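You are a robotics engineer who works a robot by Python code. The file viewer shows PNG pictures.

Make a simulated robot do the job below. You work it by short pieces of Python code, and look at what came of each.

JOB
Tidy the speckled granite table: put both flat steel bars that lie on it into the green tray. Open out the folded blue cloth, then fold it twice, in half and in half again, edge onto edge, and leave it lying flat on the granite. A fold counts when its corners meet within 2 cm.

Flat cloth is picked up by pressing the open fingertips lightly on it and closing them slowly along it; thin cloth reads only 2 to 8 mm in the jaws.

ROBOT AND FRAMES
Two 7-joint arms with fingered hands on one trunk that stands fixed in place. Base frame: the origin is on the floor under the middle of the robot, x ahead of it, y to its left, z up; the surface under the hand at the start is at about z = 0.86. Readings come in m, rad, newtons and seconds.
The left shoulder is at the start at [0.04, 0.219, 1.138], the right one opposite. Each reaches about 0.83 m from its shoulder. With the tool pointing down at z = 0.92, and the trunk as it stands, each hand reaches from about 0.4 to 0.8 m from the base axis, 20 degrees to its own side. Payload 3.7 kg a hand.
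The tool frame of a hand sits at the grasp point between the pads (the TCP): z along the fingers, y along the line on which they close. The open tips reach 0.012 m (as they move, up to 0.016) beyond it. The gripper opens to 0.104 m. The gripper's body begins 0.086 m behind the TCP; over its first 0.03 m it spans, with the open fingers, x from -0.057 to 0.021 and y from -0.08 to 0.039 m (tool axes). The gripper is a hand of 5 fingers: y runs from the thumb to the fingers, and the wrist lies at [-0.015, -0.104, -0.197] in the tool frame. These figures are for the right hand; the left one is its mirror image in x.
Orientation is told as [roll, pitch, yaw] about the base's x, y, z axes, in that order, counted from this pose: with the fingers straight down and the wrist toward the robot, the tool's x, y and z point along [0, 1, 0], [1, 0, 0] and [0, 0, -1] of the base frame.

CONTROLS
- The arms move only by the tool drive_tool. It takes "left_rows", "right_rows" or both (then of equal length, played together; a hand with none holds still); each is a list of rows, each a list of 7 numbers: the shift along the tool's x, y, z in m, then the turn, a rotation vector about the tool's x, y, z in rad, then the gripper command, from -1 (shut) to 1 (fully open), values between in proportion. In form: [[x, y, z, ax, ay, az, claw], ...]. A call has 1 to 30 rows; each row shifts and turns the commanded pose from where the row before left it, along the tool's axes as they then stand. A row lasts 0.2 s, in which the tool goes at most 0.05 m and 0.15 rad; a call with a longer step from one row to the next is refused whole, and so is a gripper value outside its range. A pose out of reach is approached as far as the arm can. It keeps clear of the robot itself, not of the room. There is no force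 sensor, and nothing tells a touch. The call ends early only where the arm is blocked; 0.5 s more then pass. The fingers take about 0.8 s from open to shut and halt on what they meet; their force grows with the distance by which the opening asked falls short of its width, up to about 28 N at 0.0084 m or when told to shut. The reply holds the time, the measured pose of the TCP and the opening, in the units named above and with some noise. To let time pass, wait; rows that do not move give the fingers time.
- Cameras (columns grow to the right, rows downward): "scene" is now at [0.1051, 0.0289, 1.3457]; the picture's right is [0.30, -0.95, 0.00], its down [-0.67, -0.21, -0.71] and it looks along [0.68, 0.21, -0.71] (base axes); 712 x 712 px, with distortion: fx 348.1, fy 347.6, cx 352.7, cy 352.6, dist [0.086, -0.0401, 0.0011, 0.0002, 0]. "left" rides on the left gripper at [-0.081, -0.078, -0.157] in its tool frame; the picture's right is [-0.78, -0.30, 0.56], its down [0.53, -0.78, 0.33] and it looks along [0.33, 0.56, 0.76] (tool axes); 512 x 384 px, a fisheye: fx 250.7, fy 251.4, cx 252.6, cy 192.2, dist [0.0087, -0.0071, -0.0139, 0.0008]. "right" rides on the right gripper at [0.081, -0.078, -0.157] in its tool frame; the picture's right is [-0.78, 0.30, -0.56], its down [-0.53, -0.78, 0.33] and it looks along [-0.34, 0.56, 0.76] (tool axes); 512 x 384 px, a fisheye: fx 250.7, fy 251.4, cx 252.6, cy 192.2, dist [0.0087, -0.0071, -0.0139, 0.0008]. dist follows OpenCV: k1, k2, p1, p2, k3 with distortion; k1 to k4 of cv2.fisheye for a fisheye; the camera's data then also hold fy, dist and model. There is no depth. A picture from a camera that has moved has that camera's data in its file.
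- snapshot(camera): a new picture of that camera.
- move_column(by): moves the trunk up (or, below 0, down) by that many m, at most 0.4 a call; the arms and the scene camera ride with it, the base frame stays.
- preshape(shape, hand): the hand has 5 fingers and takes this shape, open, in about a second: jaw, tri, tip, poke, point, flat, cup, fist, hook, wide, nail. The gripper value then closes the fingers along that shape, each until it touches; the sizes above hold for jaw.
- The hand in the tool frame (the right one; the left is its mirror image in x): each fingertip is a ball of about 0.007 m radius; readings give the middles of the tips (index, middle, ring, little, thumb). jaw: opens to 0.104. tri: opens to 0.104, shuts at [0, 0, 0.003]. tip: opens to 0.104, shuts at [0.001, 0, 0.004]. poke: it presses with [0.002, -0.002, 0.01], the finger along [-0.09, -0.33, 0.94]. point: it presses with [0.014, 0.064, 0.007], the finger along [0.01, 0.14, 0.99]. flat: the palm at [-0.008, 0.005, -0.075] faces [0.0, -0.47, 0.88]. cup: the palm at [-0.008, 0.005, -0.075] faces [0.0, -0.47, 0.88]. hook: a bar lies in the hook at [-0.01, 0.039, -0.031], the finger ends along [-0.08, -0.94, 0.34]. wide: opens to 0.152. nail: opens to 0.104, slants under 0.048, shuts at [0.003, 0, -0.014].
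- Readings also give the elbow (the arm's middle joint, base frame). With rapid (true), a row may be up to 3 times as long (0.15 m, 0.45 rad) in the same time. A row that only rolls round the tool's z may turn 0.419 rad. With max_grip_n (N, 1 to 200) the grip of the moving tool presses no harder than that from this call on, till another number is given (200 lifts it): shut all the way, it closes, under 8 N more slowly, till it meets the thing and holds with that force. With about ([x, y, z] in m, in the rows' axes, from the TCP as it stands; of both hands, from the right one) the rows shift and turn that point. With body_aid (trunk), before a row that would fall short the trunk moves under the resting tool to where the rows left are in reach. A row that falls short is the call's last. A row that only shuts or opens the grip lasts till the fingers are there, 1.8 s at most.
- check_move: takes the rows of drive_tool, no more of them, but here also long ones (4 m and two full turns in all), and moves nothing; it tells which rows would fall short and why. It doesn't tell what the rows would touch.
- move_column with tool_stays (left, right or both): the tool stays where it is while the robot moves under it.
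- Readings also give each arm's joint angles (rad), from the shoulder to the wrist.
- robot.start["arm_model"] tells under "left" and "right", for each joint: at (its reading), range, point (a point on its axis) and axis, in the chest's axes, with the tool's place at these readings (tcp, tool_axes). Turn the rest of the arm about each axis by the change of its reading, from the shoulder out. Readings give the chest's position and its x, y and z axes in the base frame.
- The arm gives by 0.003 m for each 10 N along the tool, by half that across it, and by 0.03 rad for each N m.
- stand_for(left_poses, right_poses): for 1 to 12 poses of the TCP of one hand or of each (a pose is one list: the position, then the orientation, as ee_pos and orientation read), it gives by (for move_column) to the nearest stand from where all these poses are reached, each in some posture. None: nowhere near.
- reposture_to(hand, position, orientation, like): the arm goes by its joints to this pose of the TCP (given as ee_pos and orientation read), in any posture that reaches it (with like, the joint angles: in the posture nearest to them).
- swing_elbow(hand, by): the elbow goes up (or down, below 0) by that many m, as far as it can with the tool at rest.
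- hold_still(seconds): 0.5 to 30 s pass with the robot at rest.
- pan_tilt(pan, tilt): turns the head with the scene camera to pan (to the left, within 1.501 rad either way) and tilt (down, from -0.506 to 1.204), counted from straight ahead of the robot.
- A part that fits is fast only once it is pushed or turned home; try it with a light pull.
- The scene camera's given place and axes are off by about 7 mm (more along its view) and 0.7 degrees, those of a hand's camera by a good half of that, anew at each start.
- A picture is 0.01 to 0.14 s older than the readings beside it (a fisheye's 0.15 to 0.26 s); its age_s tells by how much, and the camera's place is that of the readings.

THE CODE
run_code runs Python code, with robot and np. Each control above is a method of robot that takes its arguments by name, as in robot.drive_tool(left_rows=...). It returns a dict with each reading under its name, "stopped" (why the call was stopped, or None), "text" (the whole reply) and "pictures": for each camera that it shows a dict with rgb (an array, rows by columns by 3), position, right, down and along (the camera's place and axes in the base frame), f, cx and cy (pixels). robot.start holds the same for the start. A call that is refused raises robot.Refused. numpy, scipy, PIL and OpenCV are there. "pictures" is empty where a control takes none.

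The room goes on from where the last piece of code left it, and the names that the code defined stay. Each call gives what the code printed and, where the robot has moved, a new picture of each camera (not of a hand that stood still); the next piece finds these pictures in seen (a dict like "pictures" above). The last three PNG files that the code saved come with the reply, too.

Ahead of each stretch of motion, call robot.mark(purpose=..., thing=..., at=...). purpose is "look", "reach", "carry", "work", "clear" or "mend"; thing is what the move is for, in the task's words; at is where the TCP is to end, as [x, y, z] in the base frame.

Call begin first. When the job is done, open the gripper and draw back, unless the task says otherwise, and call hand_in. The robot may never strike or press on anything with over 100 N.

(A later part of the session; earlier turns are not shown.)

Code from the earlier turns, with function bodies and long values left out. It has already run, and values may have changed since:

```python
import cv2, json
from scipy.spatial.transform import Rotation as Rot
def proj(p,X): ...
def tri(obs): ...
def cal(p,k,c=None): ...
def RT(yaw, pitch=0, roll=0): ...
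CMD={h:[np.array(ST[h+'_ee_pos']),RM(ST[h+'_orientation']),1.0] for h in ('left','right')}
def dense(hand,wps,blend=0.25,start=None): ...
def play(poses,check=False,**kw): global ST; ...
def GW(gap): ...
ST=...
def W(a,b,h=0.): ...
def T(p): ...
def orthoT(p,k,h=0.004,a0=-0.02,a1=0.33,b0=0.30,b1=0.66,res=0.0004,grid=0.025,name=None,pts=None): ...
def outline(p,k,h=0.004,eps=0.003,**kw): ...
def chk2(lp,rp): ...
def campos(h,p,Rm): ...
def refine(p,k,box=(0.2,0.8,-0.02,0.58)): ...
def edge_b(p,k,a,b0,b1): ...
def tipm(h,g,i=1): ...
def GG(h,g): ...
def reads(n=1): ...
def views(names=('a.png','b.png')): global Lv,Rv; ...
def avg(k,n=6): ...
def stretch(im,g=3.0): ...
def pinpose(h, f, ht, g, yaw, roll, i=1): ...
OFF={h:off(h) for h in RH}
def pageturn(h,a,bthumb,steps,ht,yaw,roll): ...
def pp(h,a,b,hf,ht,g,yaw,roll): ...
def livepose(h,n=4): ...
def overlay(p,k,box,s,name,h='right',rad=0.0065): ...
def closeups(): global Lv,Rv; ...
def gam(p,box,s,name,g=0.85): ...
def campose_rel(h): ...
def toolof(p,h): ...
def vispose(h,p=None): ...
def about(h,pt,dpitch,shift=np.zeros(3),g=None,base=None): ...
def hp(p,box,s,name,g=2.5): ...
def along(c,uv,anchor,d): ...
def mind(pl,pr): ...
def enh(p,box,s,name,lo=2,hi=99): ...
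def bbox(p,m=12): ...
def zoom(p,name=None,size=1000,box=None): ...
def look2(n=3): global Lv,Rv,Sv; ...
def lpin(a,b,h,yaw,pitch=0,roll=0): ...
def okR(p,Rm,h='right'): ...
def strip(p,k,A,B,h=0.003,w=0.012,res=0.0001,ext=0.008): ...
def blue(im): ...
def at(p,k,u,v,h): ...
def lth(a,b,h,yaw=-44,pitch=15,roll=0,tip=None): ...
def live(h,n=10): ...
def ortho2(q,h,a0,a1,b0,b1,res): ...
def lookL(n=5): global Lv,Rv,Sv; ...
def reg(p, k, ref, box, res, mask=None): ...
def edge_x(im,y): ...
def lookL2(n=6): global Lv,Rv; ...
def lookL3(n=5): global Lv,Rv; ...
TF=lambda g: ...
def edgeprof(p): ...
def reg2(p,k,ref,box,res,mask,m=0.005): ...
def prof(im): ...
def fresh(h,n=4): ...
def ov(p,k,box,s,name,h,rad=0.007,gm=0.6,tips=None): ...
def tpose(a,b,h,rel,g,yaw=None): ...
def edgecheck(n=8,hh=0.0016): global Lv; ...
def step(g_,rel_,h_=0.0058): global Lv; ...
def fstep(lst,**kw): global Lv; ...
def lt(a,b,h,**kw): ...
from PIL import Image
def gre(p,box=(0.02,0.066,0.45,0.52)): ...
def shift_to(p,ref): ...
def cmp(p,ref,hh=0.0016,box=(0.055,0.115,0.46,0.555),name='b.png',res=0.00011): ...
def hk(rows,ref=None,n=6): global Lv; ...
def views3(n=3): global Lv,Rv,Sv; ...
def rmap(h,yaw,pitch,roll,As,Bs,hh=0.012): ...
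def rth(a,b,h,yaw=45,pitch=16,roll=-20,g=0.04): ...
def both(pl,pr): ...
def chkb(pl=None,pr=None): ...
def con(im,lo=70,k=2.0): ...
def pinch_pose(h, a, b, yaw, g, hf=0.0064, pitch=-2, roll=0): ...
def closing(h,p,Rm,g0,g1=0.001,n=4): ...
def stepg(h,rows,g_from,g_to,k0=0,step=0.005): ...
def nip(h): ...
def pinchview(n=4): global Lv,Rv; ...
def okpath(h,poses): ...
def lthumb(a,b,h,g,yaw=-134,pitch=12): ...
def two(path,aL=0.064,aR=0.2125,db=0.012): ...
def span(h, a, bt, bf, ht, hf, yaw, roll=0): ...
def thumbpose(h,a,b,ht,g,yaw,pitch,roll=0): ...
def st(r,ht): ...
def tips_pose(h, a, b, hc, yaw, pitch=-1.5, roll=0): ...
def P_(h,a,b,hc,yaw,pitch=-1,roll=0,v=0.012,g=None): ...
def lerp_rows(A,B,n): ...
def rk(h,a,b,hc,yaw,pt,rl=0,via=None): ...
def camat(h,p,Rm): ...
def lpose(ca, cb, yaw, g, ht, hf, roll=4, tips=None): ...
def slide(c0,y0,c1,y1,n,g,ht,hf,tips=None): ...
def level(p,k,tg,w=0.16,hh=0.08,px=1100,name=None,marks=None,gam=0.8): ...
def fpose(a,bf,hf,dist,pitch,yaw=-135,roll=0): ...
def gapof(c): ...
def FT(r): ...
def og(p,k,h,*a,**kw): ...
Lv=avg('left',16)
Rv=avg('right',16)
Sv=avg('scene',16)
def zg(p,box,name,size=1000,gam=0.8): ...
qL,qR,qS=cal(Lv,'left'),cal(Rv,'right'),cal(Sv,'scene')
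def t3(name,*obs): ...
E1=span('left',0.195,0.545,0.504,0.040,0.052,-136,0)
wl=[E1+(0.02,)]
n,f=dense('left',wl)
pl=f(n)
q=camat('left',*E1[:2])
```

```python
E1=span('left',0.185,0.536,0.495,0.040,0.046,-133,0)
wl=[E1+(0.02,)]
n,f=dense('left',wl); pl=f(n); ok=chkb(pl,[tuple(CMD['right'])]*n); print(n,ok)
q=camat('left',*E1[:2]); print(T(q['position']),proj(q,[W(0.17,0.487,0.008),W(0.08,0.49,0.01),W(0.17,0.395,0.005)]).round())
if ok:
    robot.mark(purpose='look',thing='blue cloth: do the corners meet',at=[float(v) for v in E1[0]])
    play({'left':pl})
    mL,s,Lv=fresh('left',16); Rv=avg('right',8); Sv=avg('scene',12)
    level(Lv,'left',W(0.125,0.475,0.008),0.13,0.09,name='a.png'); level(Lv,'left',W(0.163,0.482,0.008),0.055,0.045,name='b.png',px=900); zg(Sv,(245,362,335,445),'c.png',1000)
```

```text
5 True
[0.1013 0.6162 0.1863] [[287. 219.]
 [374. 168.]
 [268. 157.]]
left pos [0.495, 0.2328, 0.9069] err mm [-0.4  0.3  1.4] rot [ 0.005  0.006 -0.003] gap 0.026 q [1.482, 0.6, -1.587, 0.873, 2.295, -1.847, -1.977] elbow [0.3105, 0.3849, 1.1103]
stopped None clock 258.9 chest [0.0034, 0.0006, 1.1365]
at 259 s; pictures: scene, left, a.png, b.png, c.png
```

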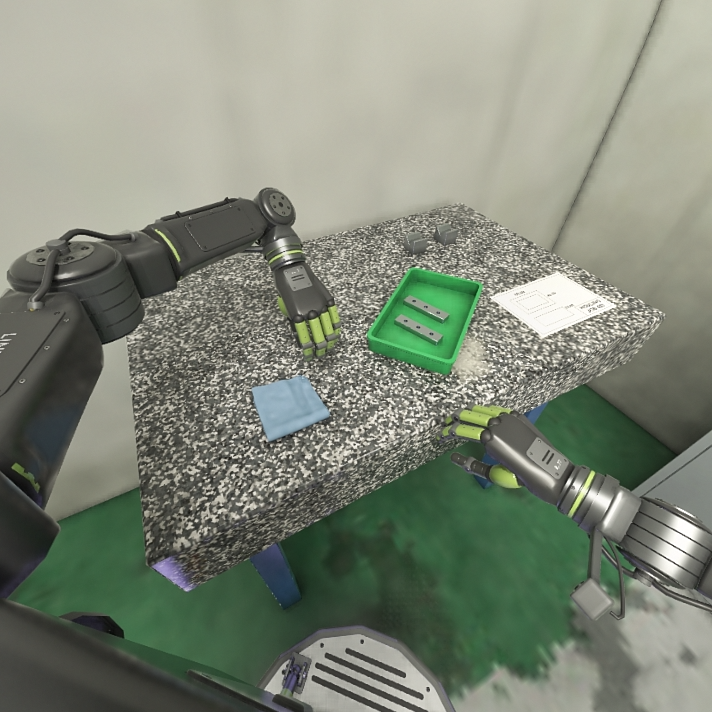

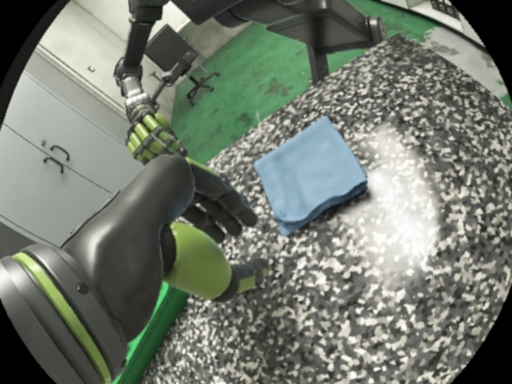

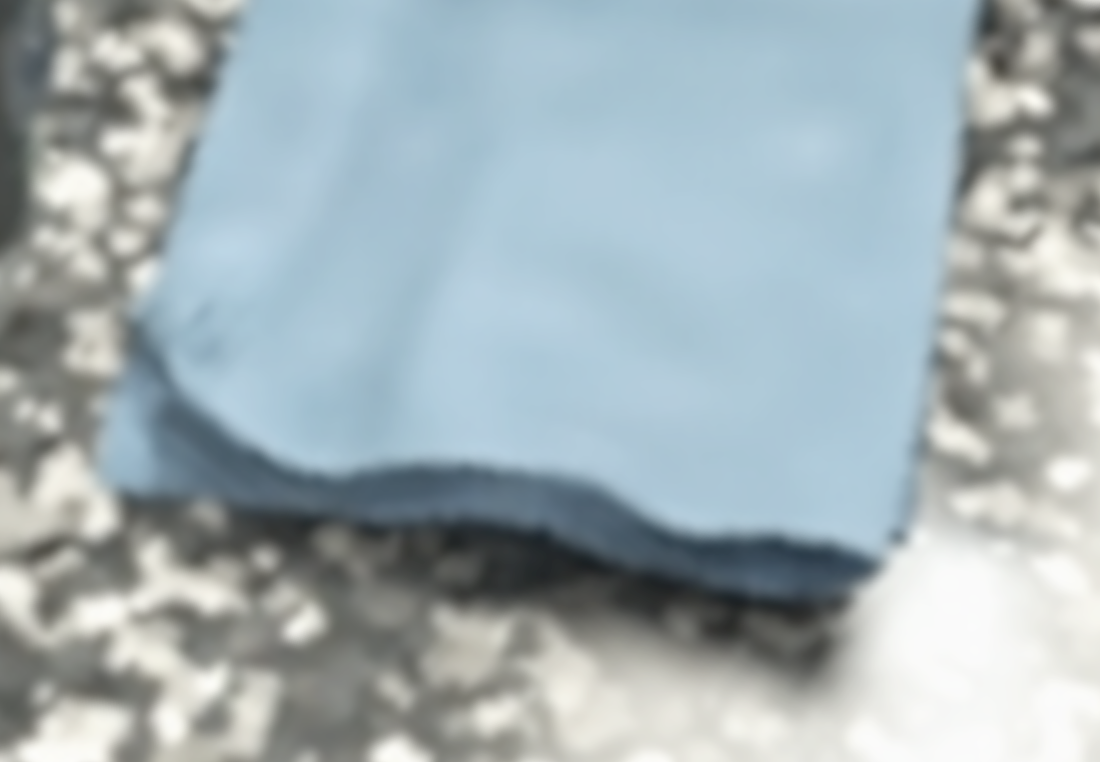

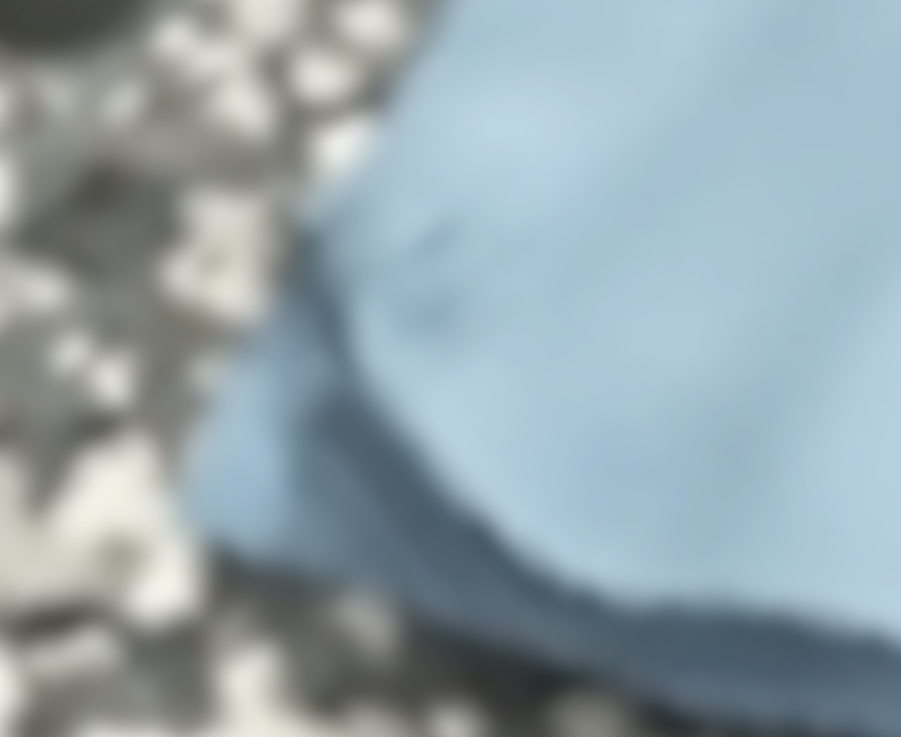

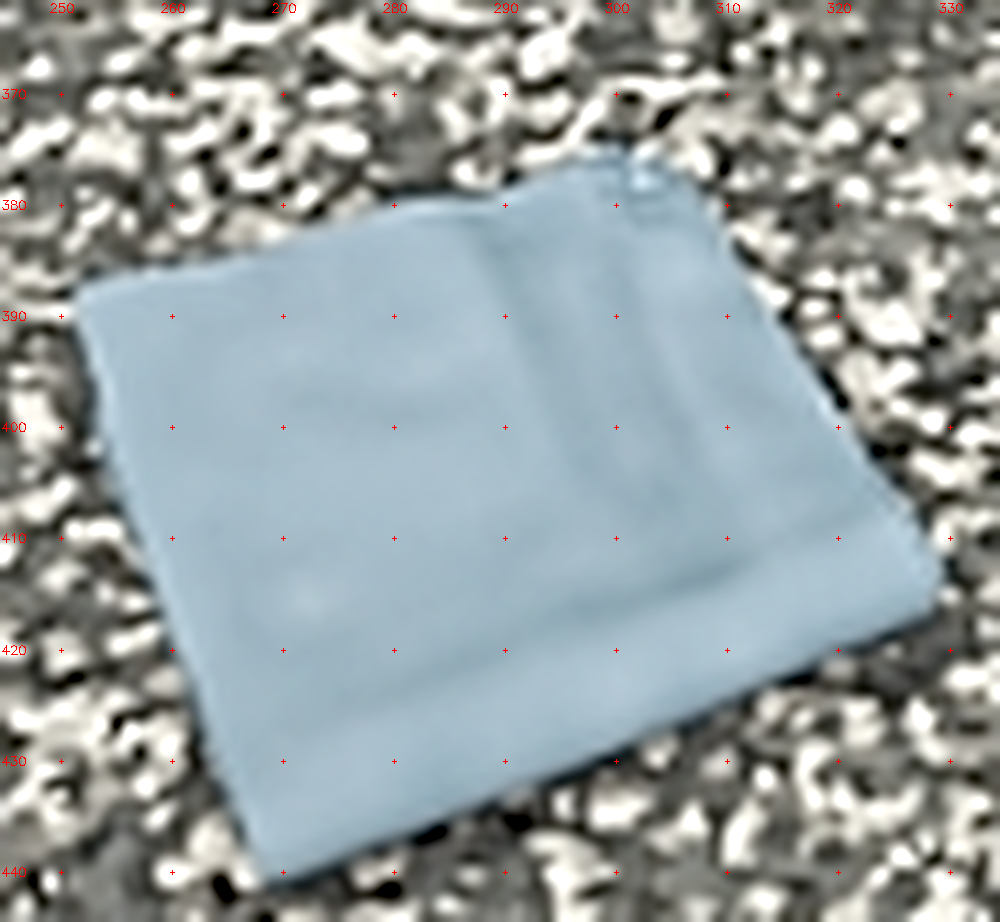

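```python
qL0=qL; qL,qR,qS=cal(Lv,'left'),cal(Rv,'right'),cal(Sv,'scene')
zg(Lv,(265,195,315,245),'a.png',900,0.9); zg(Lv,(335,155,385,205),'b.png',900,0.9)
N0=span('left',0.092,0.516,0.450,0.040,0.052,-135); N1=span('left',0.092,0.514,0.448,0.0148,0.028,-135); N2=span('left',0.092,0.4935,0.4275,0.0148,0.028,-135)
wl=[N0+(0.025,),N1+(0.012,)]
n,f=dense('left',wl); pl=f(n)+lerp_rows(N1,N2,4); print(n,chkb(pl,[tuple(CMD['right'])]*len(pl)))
for r in pl: print(FT(r),round(gapof(r[2]),4))
```

```text
8 True
[187. 491.  47. 534.  40.] 0.0287
[167. 481.  48. 530.  40.] 0.0342
[147. 471.  49. 525.  40.] 0.0398
[126. 462.  50. 521.  40.] 0.0452
[109. 453.  50. 518.  38.] 0.0508
[103. 450.  43. 515.  30.] 0.0513
[103. 449.  33. 514.  20.] 0.0513
[103. 449.  28. 514.  15.] 0.0513
[103. 444.  28. 509.  15.] 0.0513
[103. 439.  28. 504.  15.] 0.0513
[103. 434.  28. 499.  15.] 0.0513
[103. 429.  28. 493.  15.] 0.0513
at 259 s; pictures: scene, a.png, b.png
```

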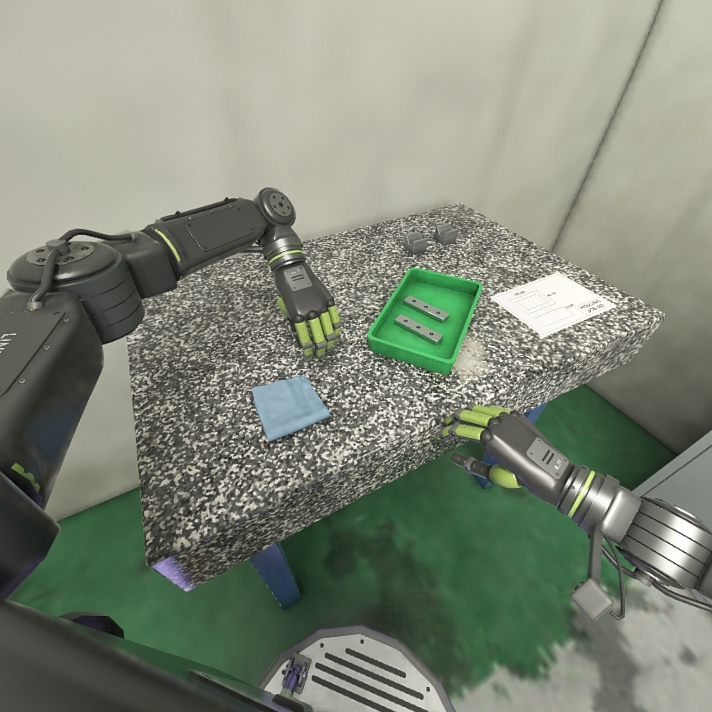

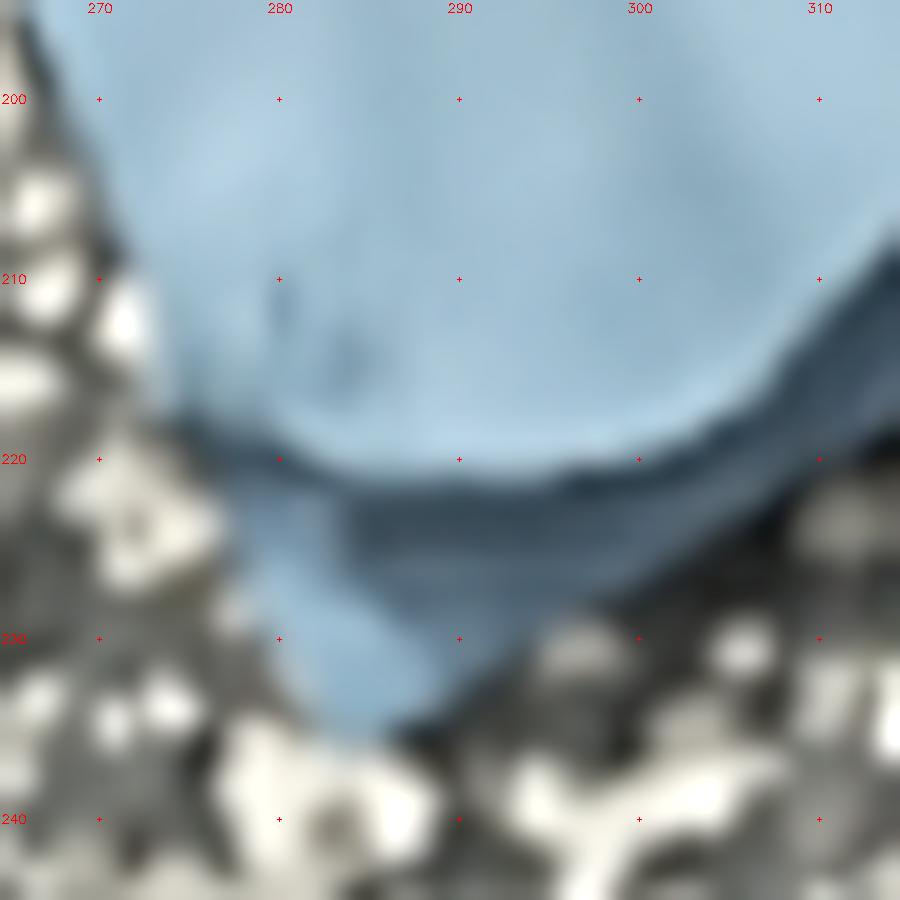

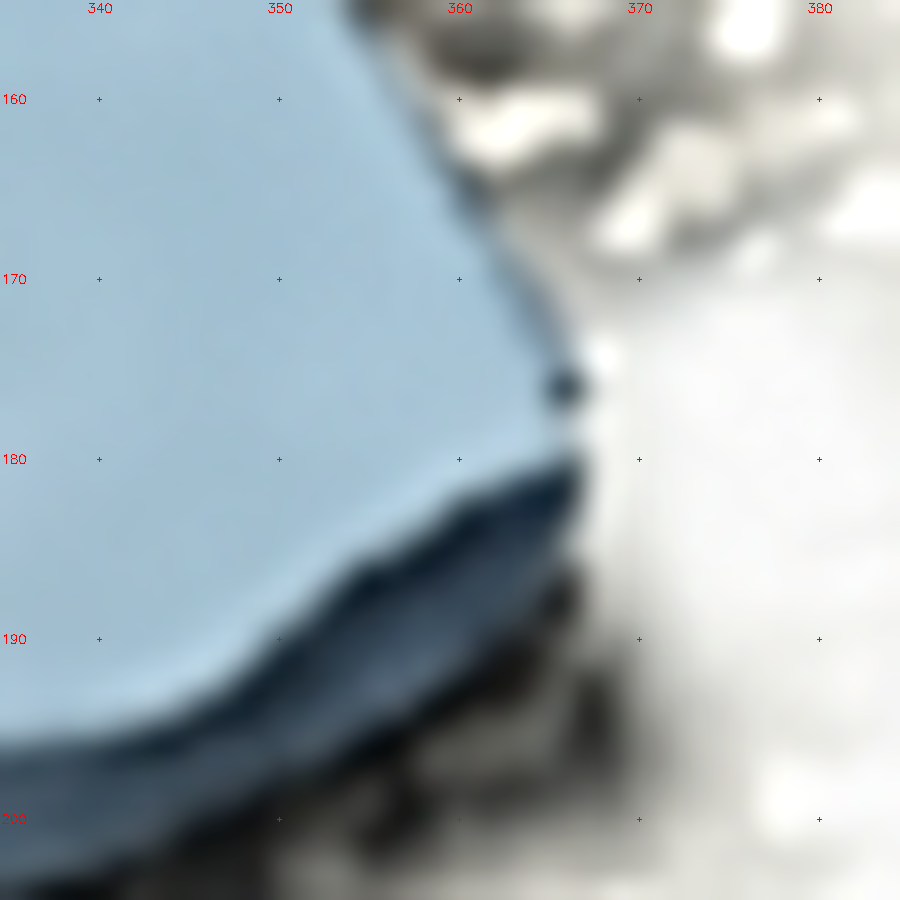

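```python
t3('NR',(qL,(283.5,236)),(qR,(191.5,159)))
t3('NR LS',(qL,(283.5,236)),(qS,(307,377.5)))
t3('V LL',(qL,(280.5,211)),(qL0,(238.5,255)))
t3('V LR',(qL,(280.5,211)),(qR,(189.5,149)))
t3('V LS',(qL,(280.5,211)),(qS,(303,380)))
t3('spot LL',(qL,(284,214.5)),(qL0,(242.5,257.5)))
t3('rim LR',(qL,(284,221)),(qR,(189.5,149)))
t3('rim LS',(qL,(287,221)),(qS,(301,375.5)))
t3('P1 LS',(qL,(274,217)),(qS,(309.5,381)))
t3('P2 LS',(qL,(304,217.5)),(qS,(289,379.5)))
t3('topclosed',(qL,(366,179.5)),(qS,(251.5,388)),(qL0,(317,232.5)))
t3('lowclosed',(qL,(366.5,175)),(qL0,(316,222)))
def og2(p,k,h): 
    orthoT(p,k,h,0.125,0.19,0.45,0.51,0.00012,name='t.jpg',grid=0.01); return np.array(Image.open('t.jpg'))
Image.fromarray(np.hstack([og2(Lv,'left',0.013),og2(Sv,'scene',0.013)])).save('a.png')
level(Rv,'right',W(0.16,0.475,0.010),0.07,0.045,name='b.png',marks=[(0.160,0.48,0.0),(0.160,0.48,0.01),(0.160,0.48,0.02)]);
```

```text
NR [172.8 495.5   2.5] [[1.6, -1.2], [1.0, 0.4]]
NR LS [175.5 493.   -2. ] [[1.0, -0.4], [0.5, -0.4]]
V LL [166.1 474.6   9.4] [[1.3, -0.0], [-1.2, 0.1]]
V LR [163.8 479.8  17.1] [[0.5, -0.4], [0.3, 0.1]]
V LS [163.9 477.7  14.1] [[1.5, -0.7], [0.7, -0.5]]
spot LL [164.7 478.2   6.3] [[1.6, -0.0], [-1.4, 0.2]]
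rim LR [162.4 490.1  15.8] [[1.9, -1.6], [1.2, 0.5]]
rim LS [163.3 489.7  12.3] [[-0.2, 0.1], [-0.1, 0.1]]
P1 LS [174.4 475.4   8.2] [[1.5, -0.7], [0.7, -0.6]]
P2 LS [145.1 493.9   9.4] [[2.7, -1.3], [1.3, -0.8]]
topclosed [ 81.5 497.5  16.5] [[3.3, -2.3], [1.0, 0.1], [-1.6, 1.6]]
lowclosed [ 79.7 482.4  -1.8] [[1.6, -0.0], [-1.5, 0.0]]
at 259 s; pictures: a.png, b.png
```

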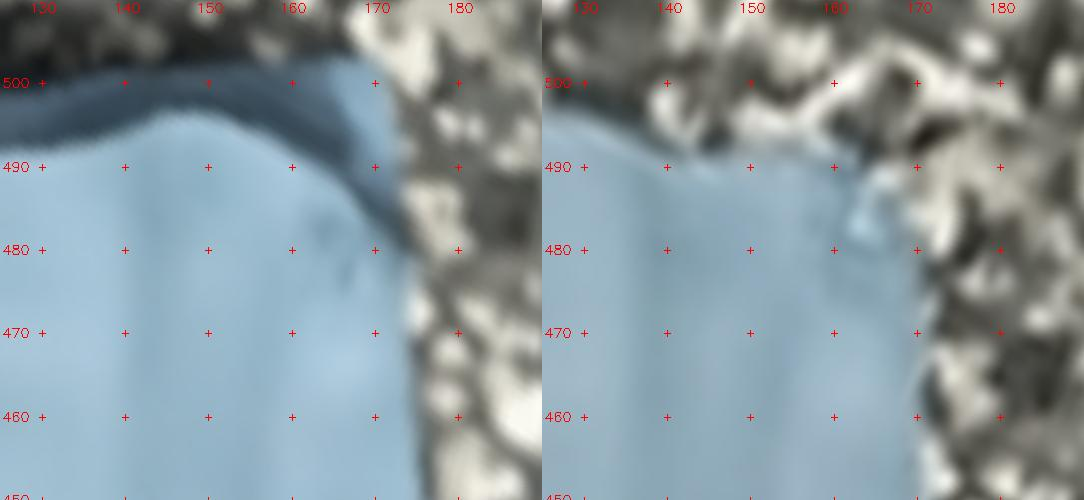

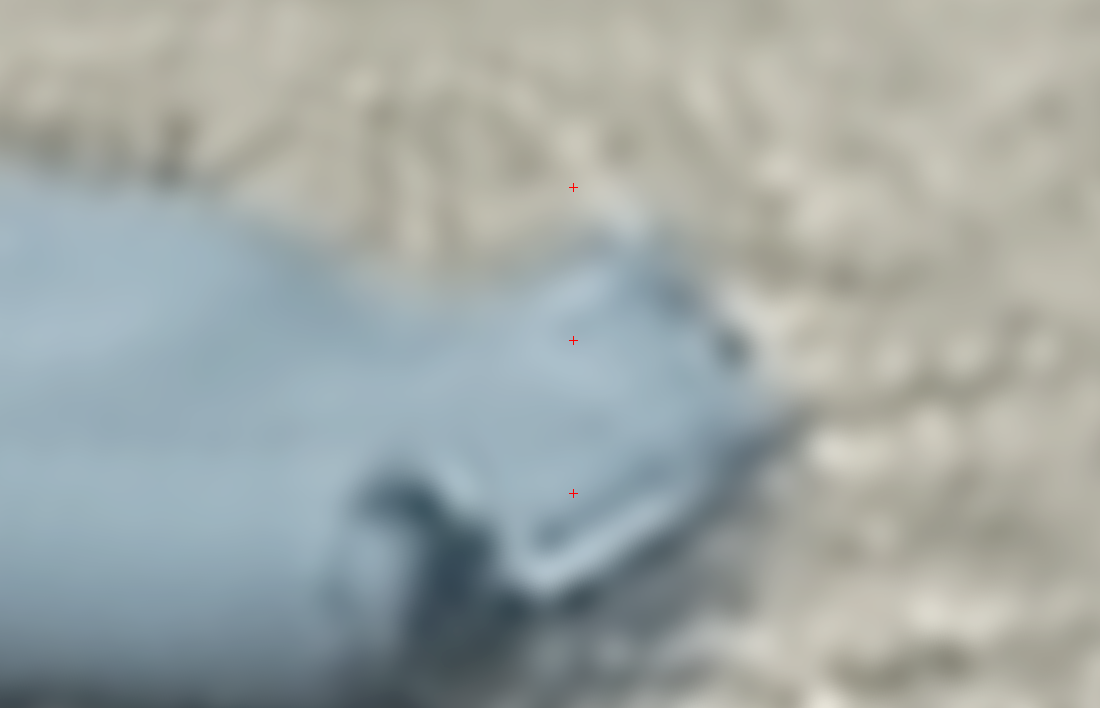

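```python
def ipose(a,b,hh,pitch=-8,yaw=-137,roll=-7,g=0.026):
    Rm=RT(yaw,pitch,roll); return (W(a,b,hh)-Rm@tipm('left',g,0)-OFF['left'],Rm,GW(g))
g0=gapof(CMD['left'][2]); print(g0)
I0=ipose(0.1555,0.467,0.032,g=g0); I1=ipose(0.1550,0.467,0.0160,g=g0); I2=ipose(0.1635,0.479,0.0160,g=g0); I3=ipose(0.170,0.489,0.0145,g=g0); I4=ipose(0.171,0.491,0.0095,g=g0); I5=ipose(0.172,0.492,0.028,g=g0); I6=ipose(0.178,0.503,0.046,0,-135,0,g=g0)
pl=lerp_rows(CMD['left'],I0,3)+lerp_rows(I0,I1,2)+[I1]+lerp_rows(I1,I2,2)+lerp_rows(I2,I3,2)+[I4,I4,I5]+lerp_rows(I5,I6,2)
ok=chkb(pl,[tuple(CMD['right'])]*len(pl)); print(ok,max(Rot.from_matrix(a[1].T@b[1]).magnitude() for a,b in zip([CMD['left']]+pl,pl)))
for r in pl: print(FT(r))
if ok:
    robot.mark(purpose='work',thing='blue cloth: smooth the top corner flat',at=[float(v) for v in I4[0]])
    play({'left':pl})
    mL,s,Lv=fresh('left',16); Rv=avg('right',10); Sv=avg('scene',12)
    level(Lv,'left',W(0.125,0.475,0.008),0.13,0.09,name='a.png'); level(Rv,'right',W(0.135,0.45,0.012),0.15,0.07,name='b.png',marks=[(0.160,0.48,0.0),(0.160,0.48,0.01),(0.160,0.48,0.02)]); zg(Sv,(245,362,335,445),'c.png',1000)
```

```text
0.026300000000000035
True 0.11527691239151111
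[189. 485.  42. 527.  40.]
[181. 475.  38. 517.  40.]
[172. 466.  34. 507.  40.]
[172. 466.  26. 507.  32.]
[172. 466.  18. 507.  24.]
[172. 466.  18. 507.  24.]
[176. 472.  18. 513.  24.]
[180. 478.  18. 519.  24.]
[184. 483.  17. 524.  23.]
[187. 488.  16. 529.  22.]
[188. 490.  11. 531.  17.]
[188. 490.  11. 531.  17.]
[189. 491.  30. 532.  36.]
[192. 497.  38. 538.  41.]
[195. 502.  46. 544.  47.]
left pos [0.5, 0.2371, 0.9101] err mm [ 0.9 -1.5  1. ] rot [ 0.001  0.001 -0.002] gap 0.0259 q [1.52, 0.649, -1.583, 1.044, 2.157, -1.756, -1.923] elbow [0.3029, 0.3975, 1.127]
stopped None clock 262.5 chest [0.0013, 0.0007, 1.1407]
at 263 s; pictures: scene, left, a.png, b.png, c.png
```

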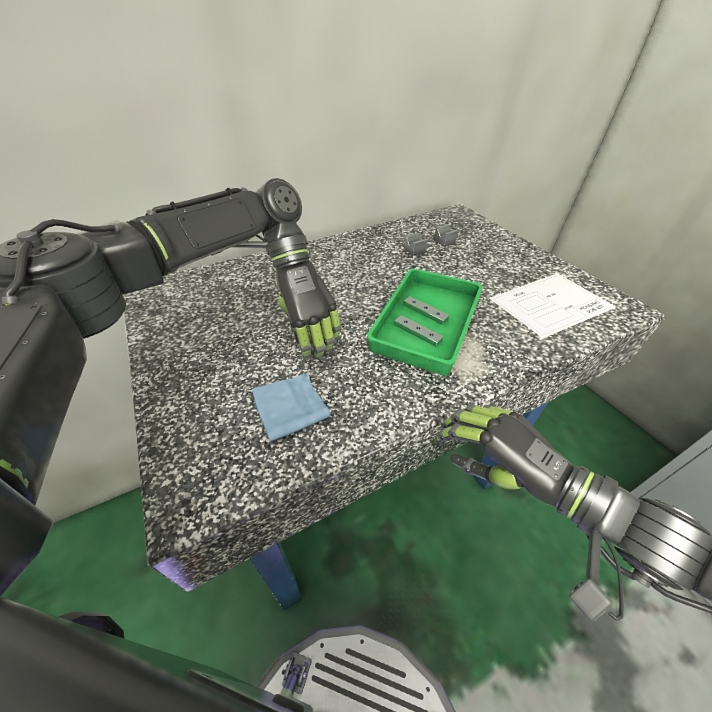

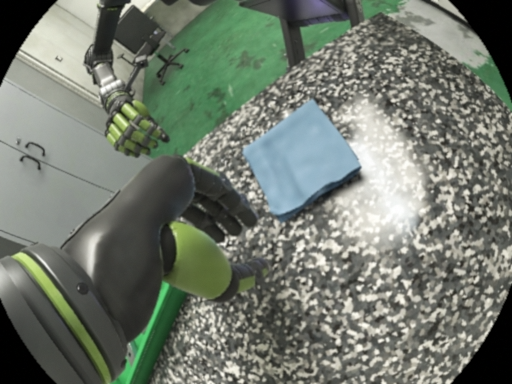

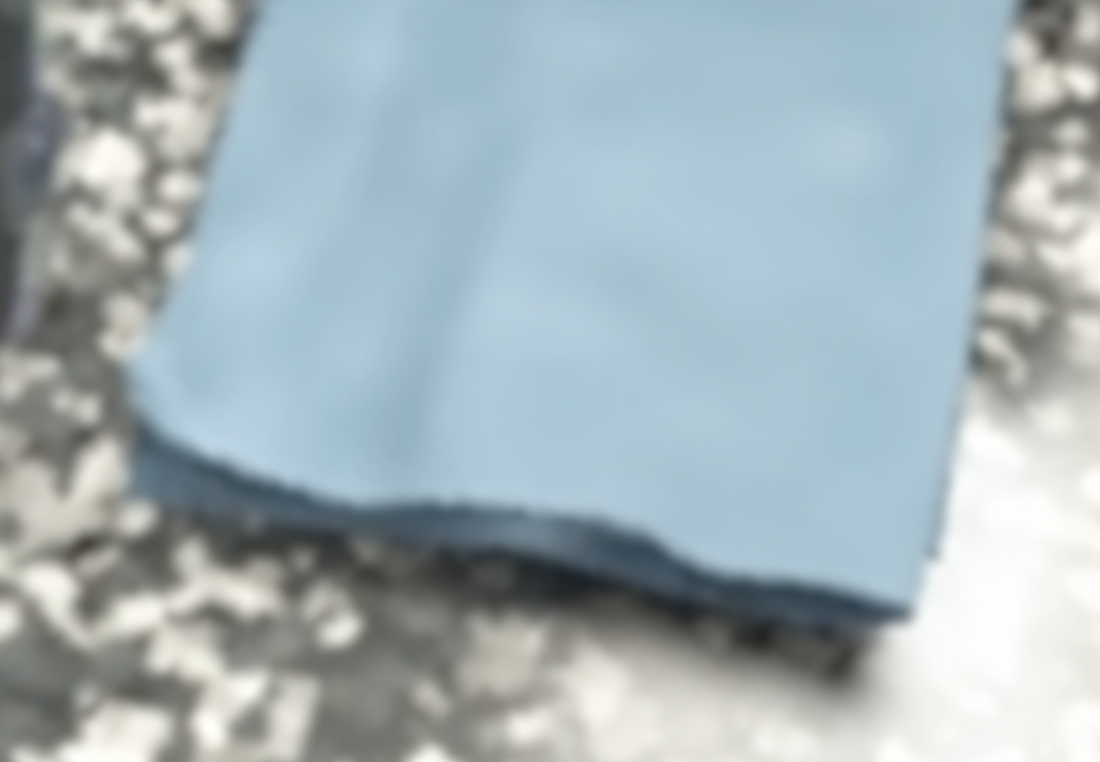

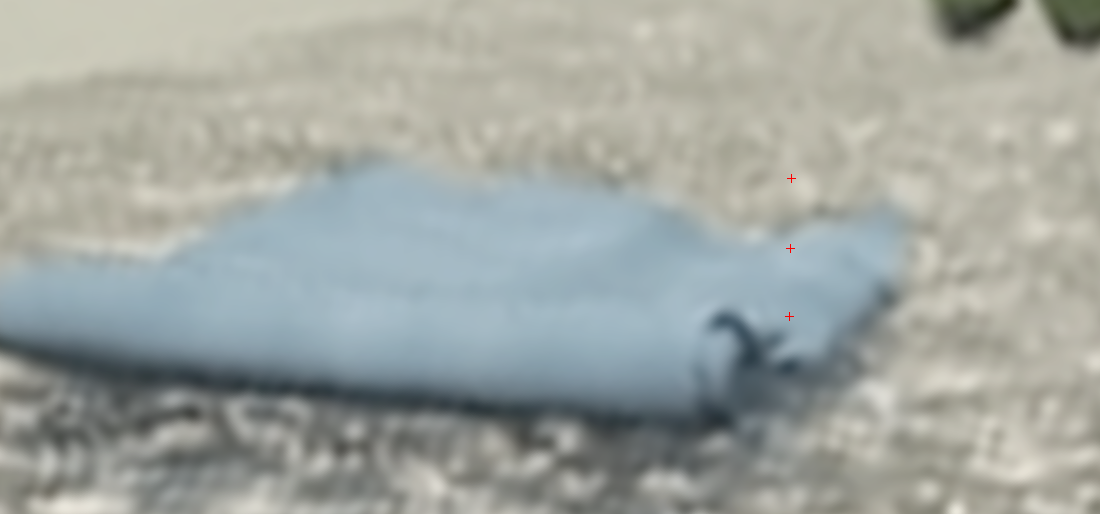

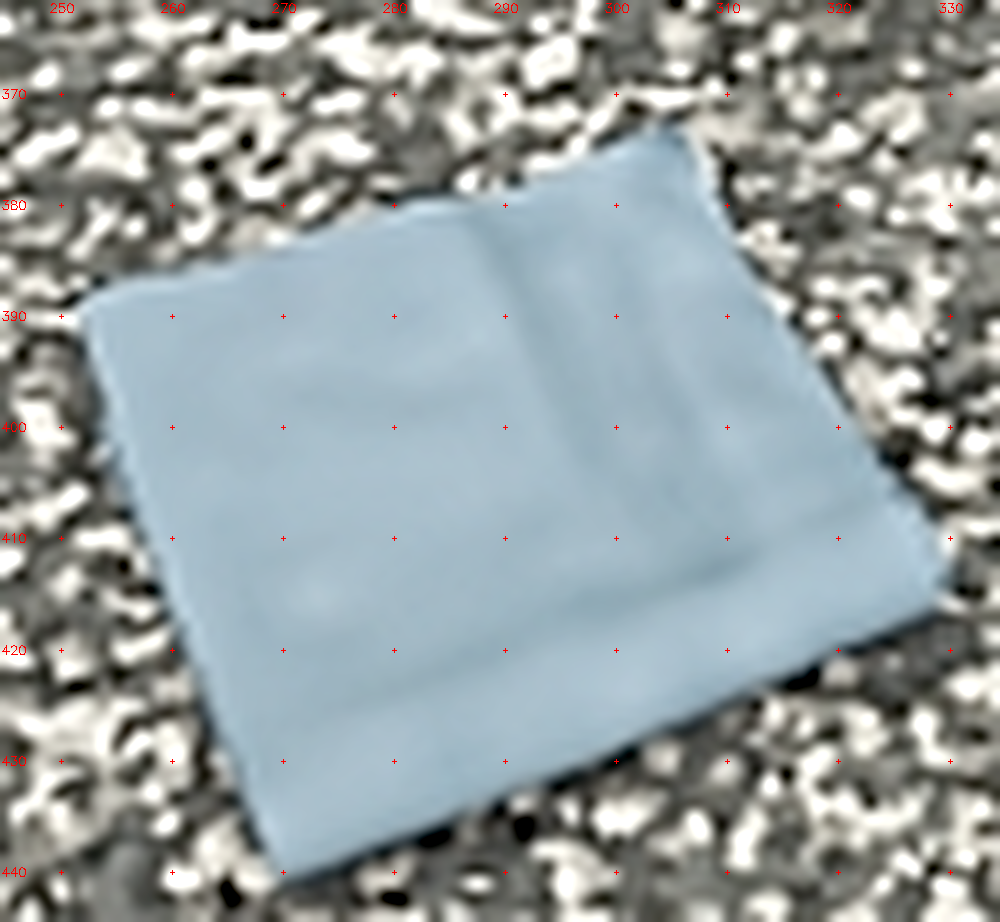

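```python
Lb,Sb,Rb=Lv,Sv,Rv
N0=span('left',0.106,0.517,0.457,0.034,0.047,-135); N1=span('left',0.104,0.513,0.453,0.0125,0.027,-135); N2=span('left',0.104,0.4935,0.4335,0.0125,0.027,-135)
wl=[N0+(0.025,),N1+(0.012,)]
n,f=dense('left',wl); pl=f(n)+lerp_rows(N1,N2,4); ok=chkb(pl,[tuple(CMD['right'])]*len(pl)); print(n,ok)
if ok:
    robot.mark(purpose='work',thing='blue cloth: line the top edge up with the lower one',at=[float(v) for v in N2[0]])
    play({'left':pl})
    mL,s,Lv=fresh('left',10); Rv=avg('right',8); Sv=avg('scene',8); print(np.round(mL,1))
    level(Lv,'left',W(0.11,0.46,0.008),0.13,0.10,name='a.png'); level(Rv,'right',W(0.135,0.45,0.012),0.15,0.07,name='b.png')
    Image.fromarray(np.hstack([og(Lb,'left',0.002,0.05,0.21,0.37,0.53,0.00025),og(Lv,'left',0.002,0.05,0.21,0.37,0.53,0.00025)])).save('c.png')
```

```text
7 True
left pos [0.4001, 0.2548, 0.8839] err mm [-1.4  0.7  1.7] rot [ 0.004 -0.001 -0.001] gap 0.0443 q [1.388, 0.902, -1.583, 1.333, 2.344, -1.728, -1.929] elbow [0.2472, 0.4558, 1.1017]
stopped None clock 265.1 chest [0.0019, 0.0003, 1.1399]
[[ 97.2 433.5  26.7]
 [114.2 434.5  25.7]
 [130.7 435.3  30.6]
 [146.2 436.4  42.7]
 [104.3 493.1  12.3]]
at 265 s; pictures: scene, left, a.png, b.png, c.png
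```

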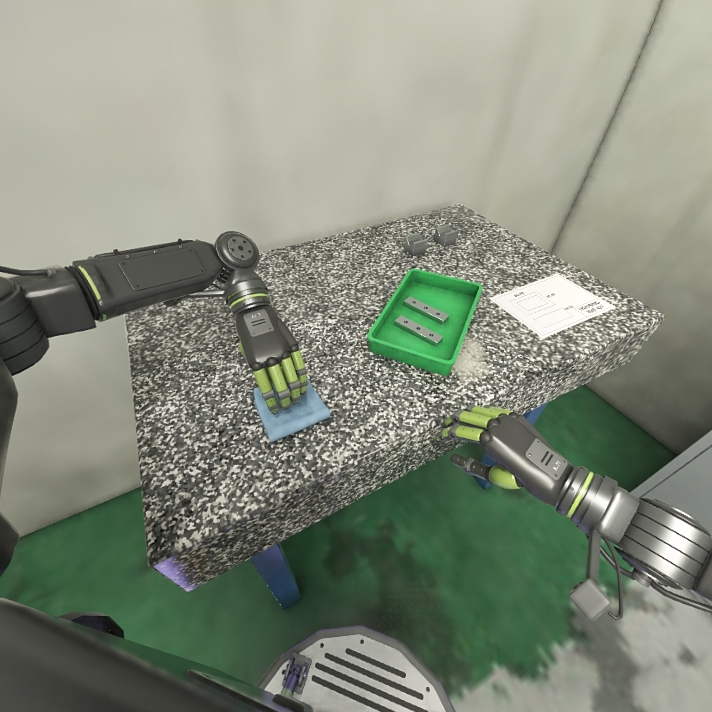

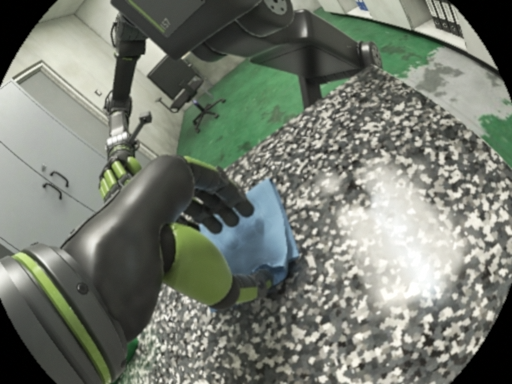

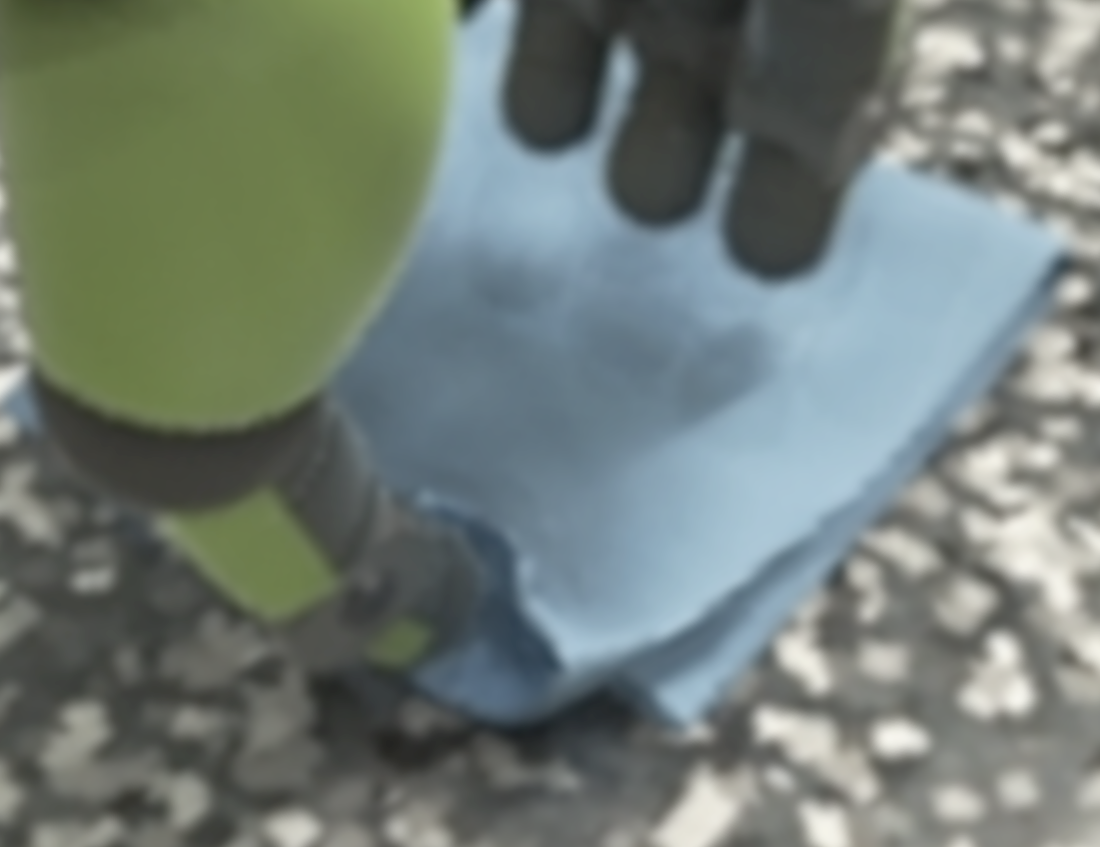

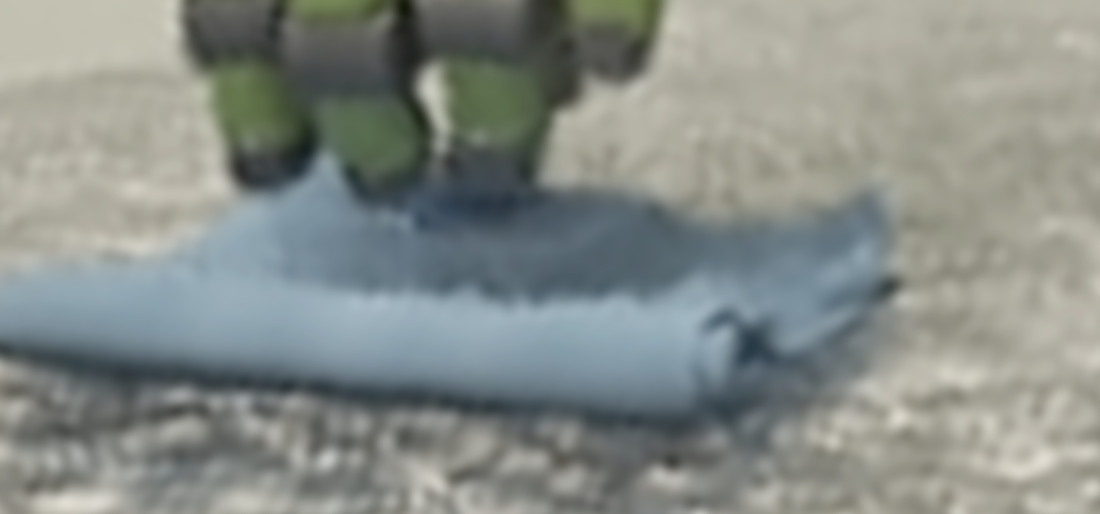

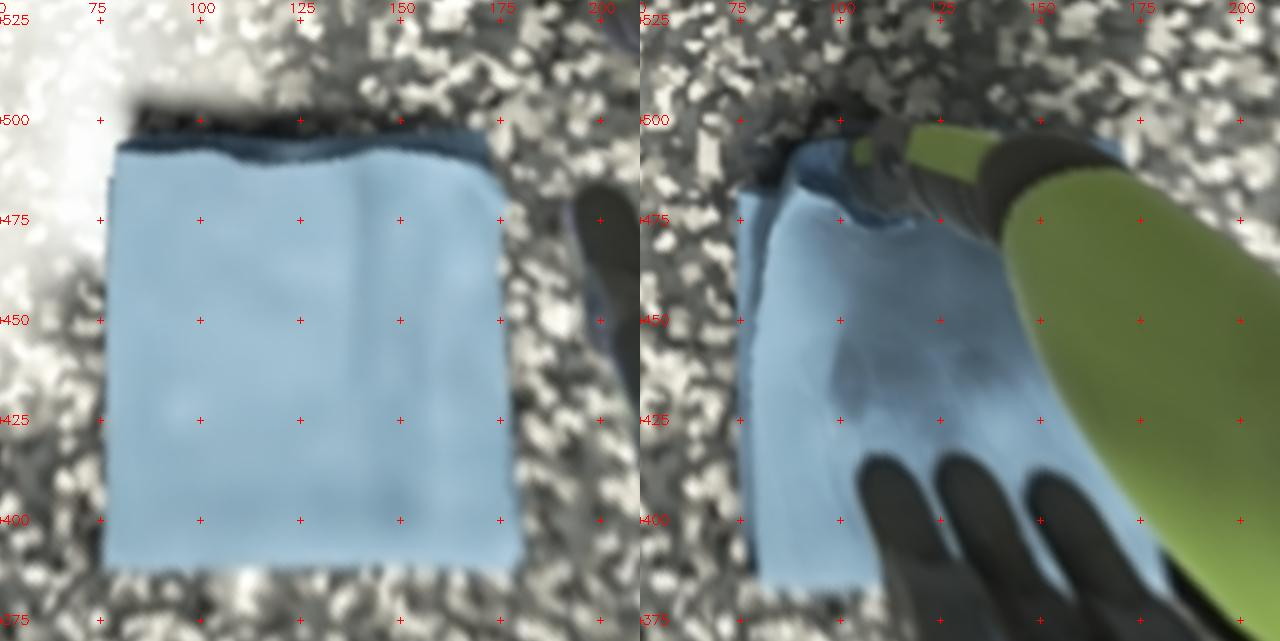

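```python
Image.fromarray(np.hstack([og(Sb,'scene',0.004,0.05,0.21,0.37,0.53,0.00025),og(Sv,'scene',0.004,0.05,0.21,0.37,0.53,0.00025)])).save('a.png')
Image.fromarray(np.vstack([level(Rb,'right',W(0.125,0.43,0.012),0.17,0.05),level(Rv,'right',W(0.125,0.43,0.012),0.17,0.05)])).save('b.png')
Image.fromarray(np.hstack([og(Lb,'left',0.0,0.05,0.11,0.45,0.53,0.0001,grid=0.01),og(Lv,'left',0.0,0.05,0.11,0.45,0.53,0.0001,grid=0.01)])).save('c.png')
```

```text
at 265 s; pictures: a.png, b.png, c.png
```

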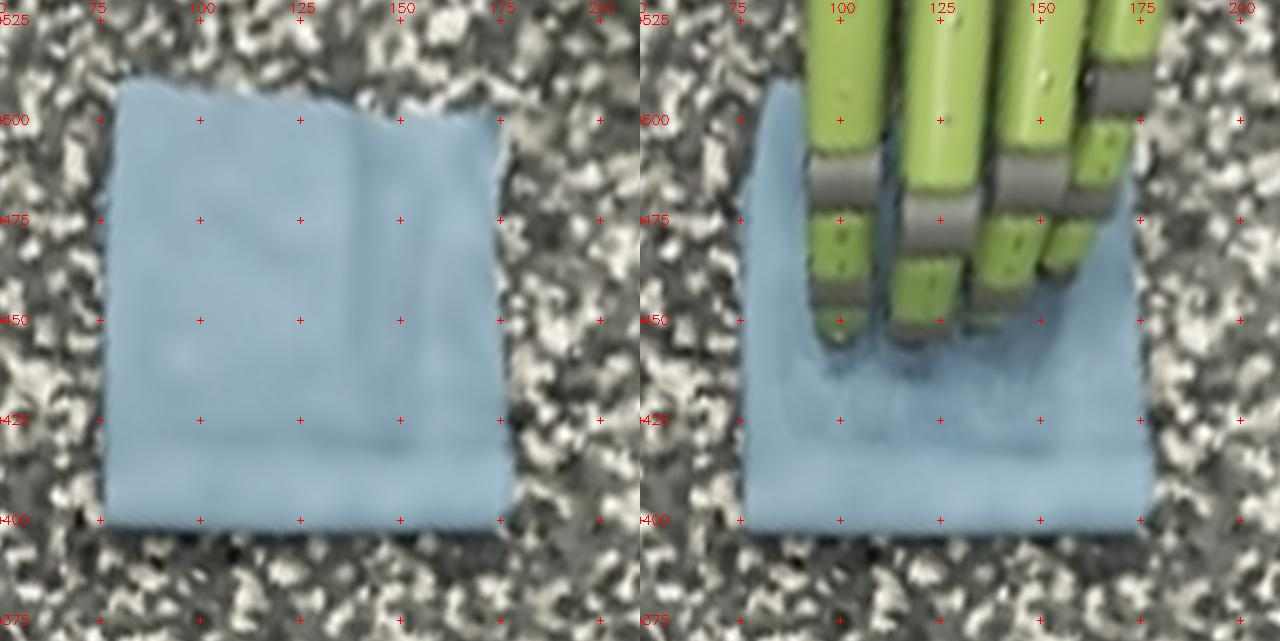

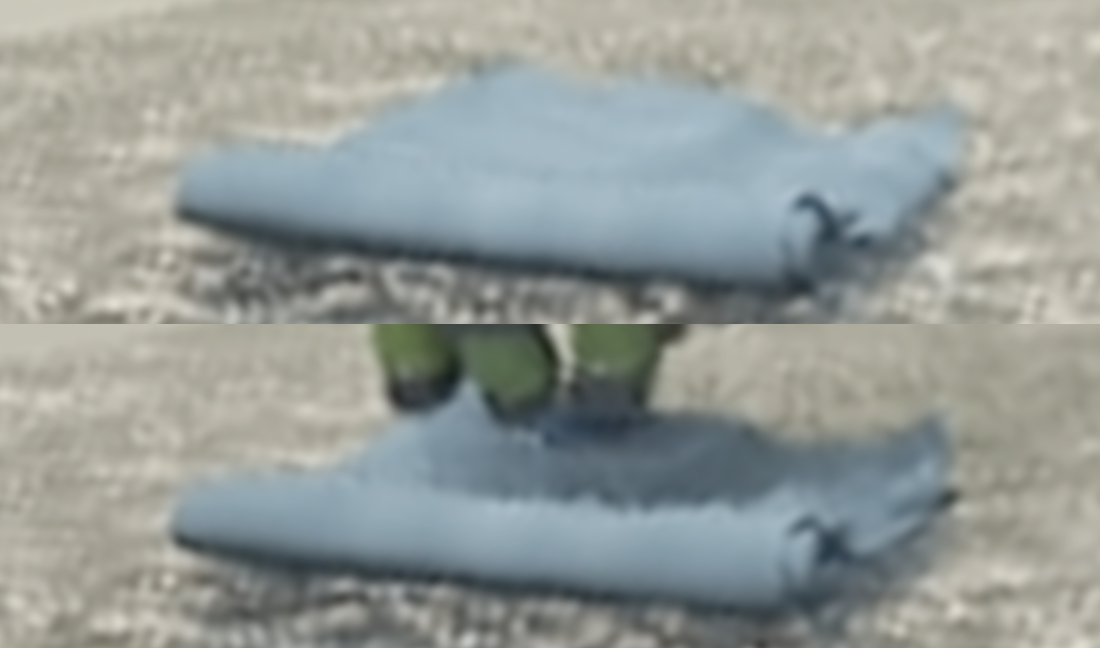

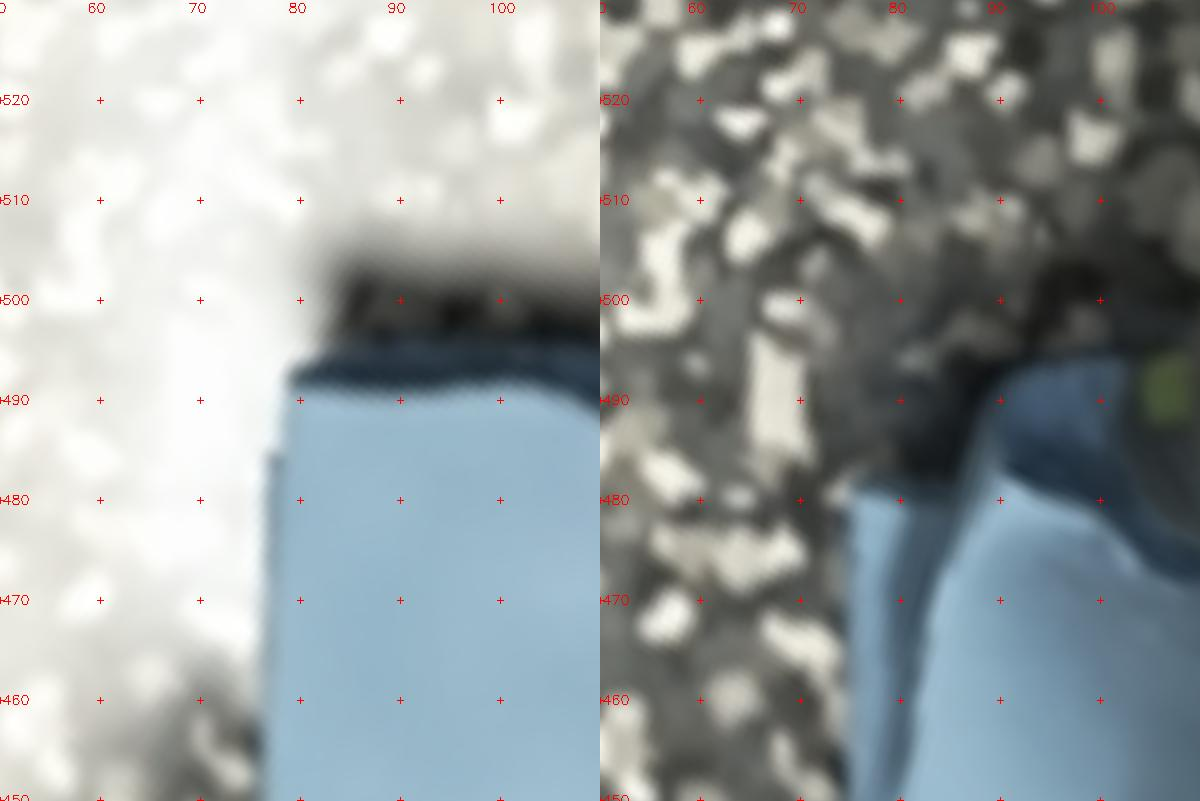

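```python
X1=span('left',0.104,0.512,0.452,0.0135,0.028,-135); X2=span('left',0.102,0.520,0.460,0.038,0.048,-135)
X3=span('left',0.091,0.655,0.520,0.040,0.038,-135,3)
wl=[X1+(0.012,),X2+(0.015,),X3+(0.025,)]
n,f=dense('left',wl); pl=f(n); ok=chkb(pl,[tuple(CMD['right'])]*len(pl)); print(n,ok)
for r in pl: print(FT(r),round(gapof(r[2]),4))
if ok:
    robot.mark(purpose='mend',thing='blue cloth: line the top edge up with the lower one',at=[float(v) for v in X3[0]])
    play({'left':pl})
    mL,s,Lv=fresh('left',12); Rv=avg('right',8); Sv=avg('scene',8); print(np.round(mL,1)); print(np.round(np.array(ST['left_fingertips'])*1000,1).tolist())
    level(Lv,'left',W(0.11,0.47,0.008),0.13,0.09,name='a.png'); level(Rv,'right',W(0.125,0.47,0.025),0.19,0.10,name='b.png')
    Image.fromarray(np.hstack([og(Lv,'left',0.002,0.05,0.21,0.37,0.53,0.00025),og(Sv,'scene',0.004,0.05,0.21,0.37,0.53,0.00025)])).save('c.png')
```

```text
8 True
[115. 441.  27. 500.  13.] 0.0453
[115. 452.  30. 510.  16.] 0.0453
[114. 458.  40. 517.  28.] 0.0453
[112. 468.  47. 535.  37.] 0.0528
[109. 482.  46. 568.  37.] 0.0721
[106. 497.  43. 603.  37.] 0.0914
[103. 511.  40. 637.  39.] 0.1107
[102. 520.  38. 655.  40.] 0.1203
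left pos [0.4789, 0.3489, 0.9008] err mm [ 0.  -0.8 -0.8] rot [0.    0.001 0.   ] gap 0.1175 q [1.522, 0.792, -1.632, 0.953, 2.101, -1.878, -2.122] elbow [0.2766, 0.4329, 1.1292]
stopped None clock 267.1 chest [0.0032, -0.0002, 1.1392]
[[ 85.8 523.3  39.2]
 [102.9 517.7  38.4]
 [120.9 518.1  42.9]
 [136.6 518.9  61.7]
 [ 92.5 651.5  43.6]]
[[-6.5, 61.5, 0.7], [10.7, 67.1, 0.5], [28.4, 66.6, -5.0], [43.0, 65.7, -24.6], [0.1, -66.8, -3.1]]
at 267 s; pictures: scene, left, a.png, b.png, c.png
```

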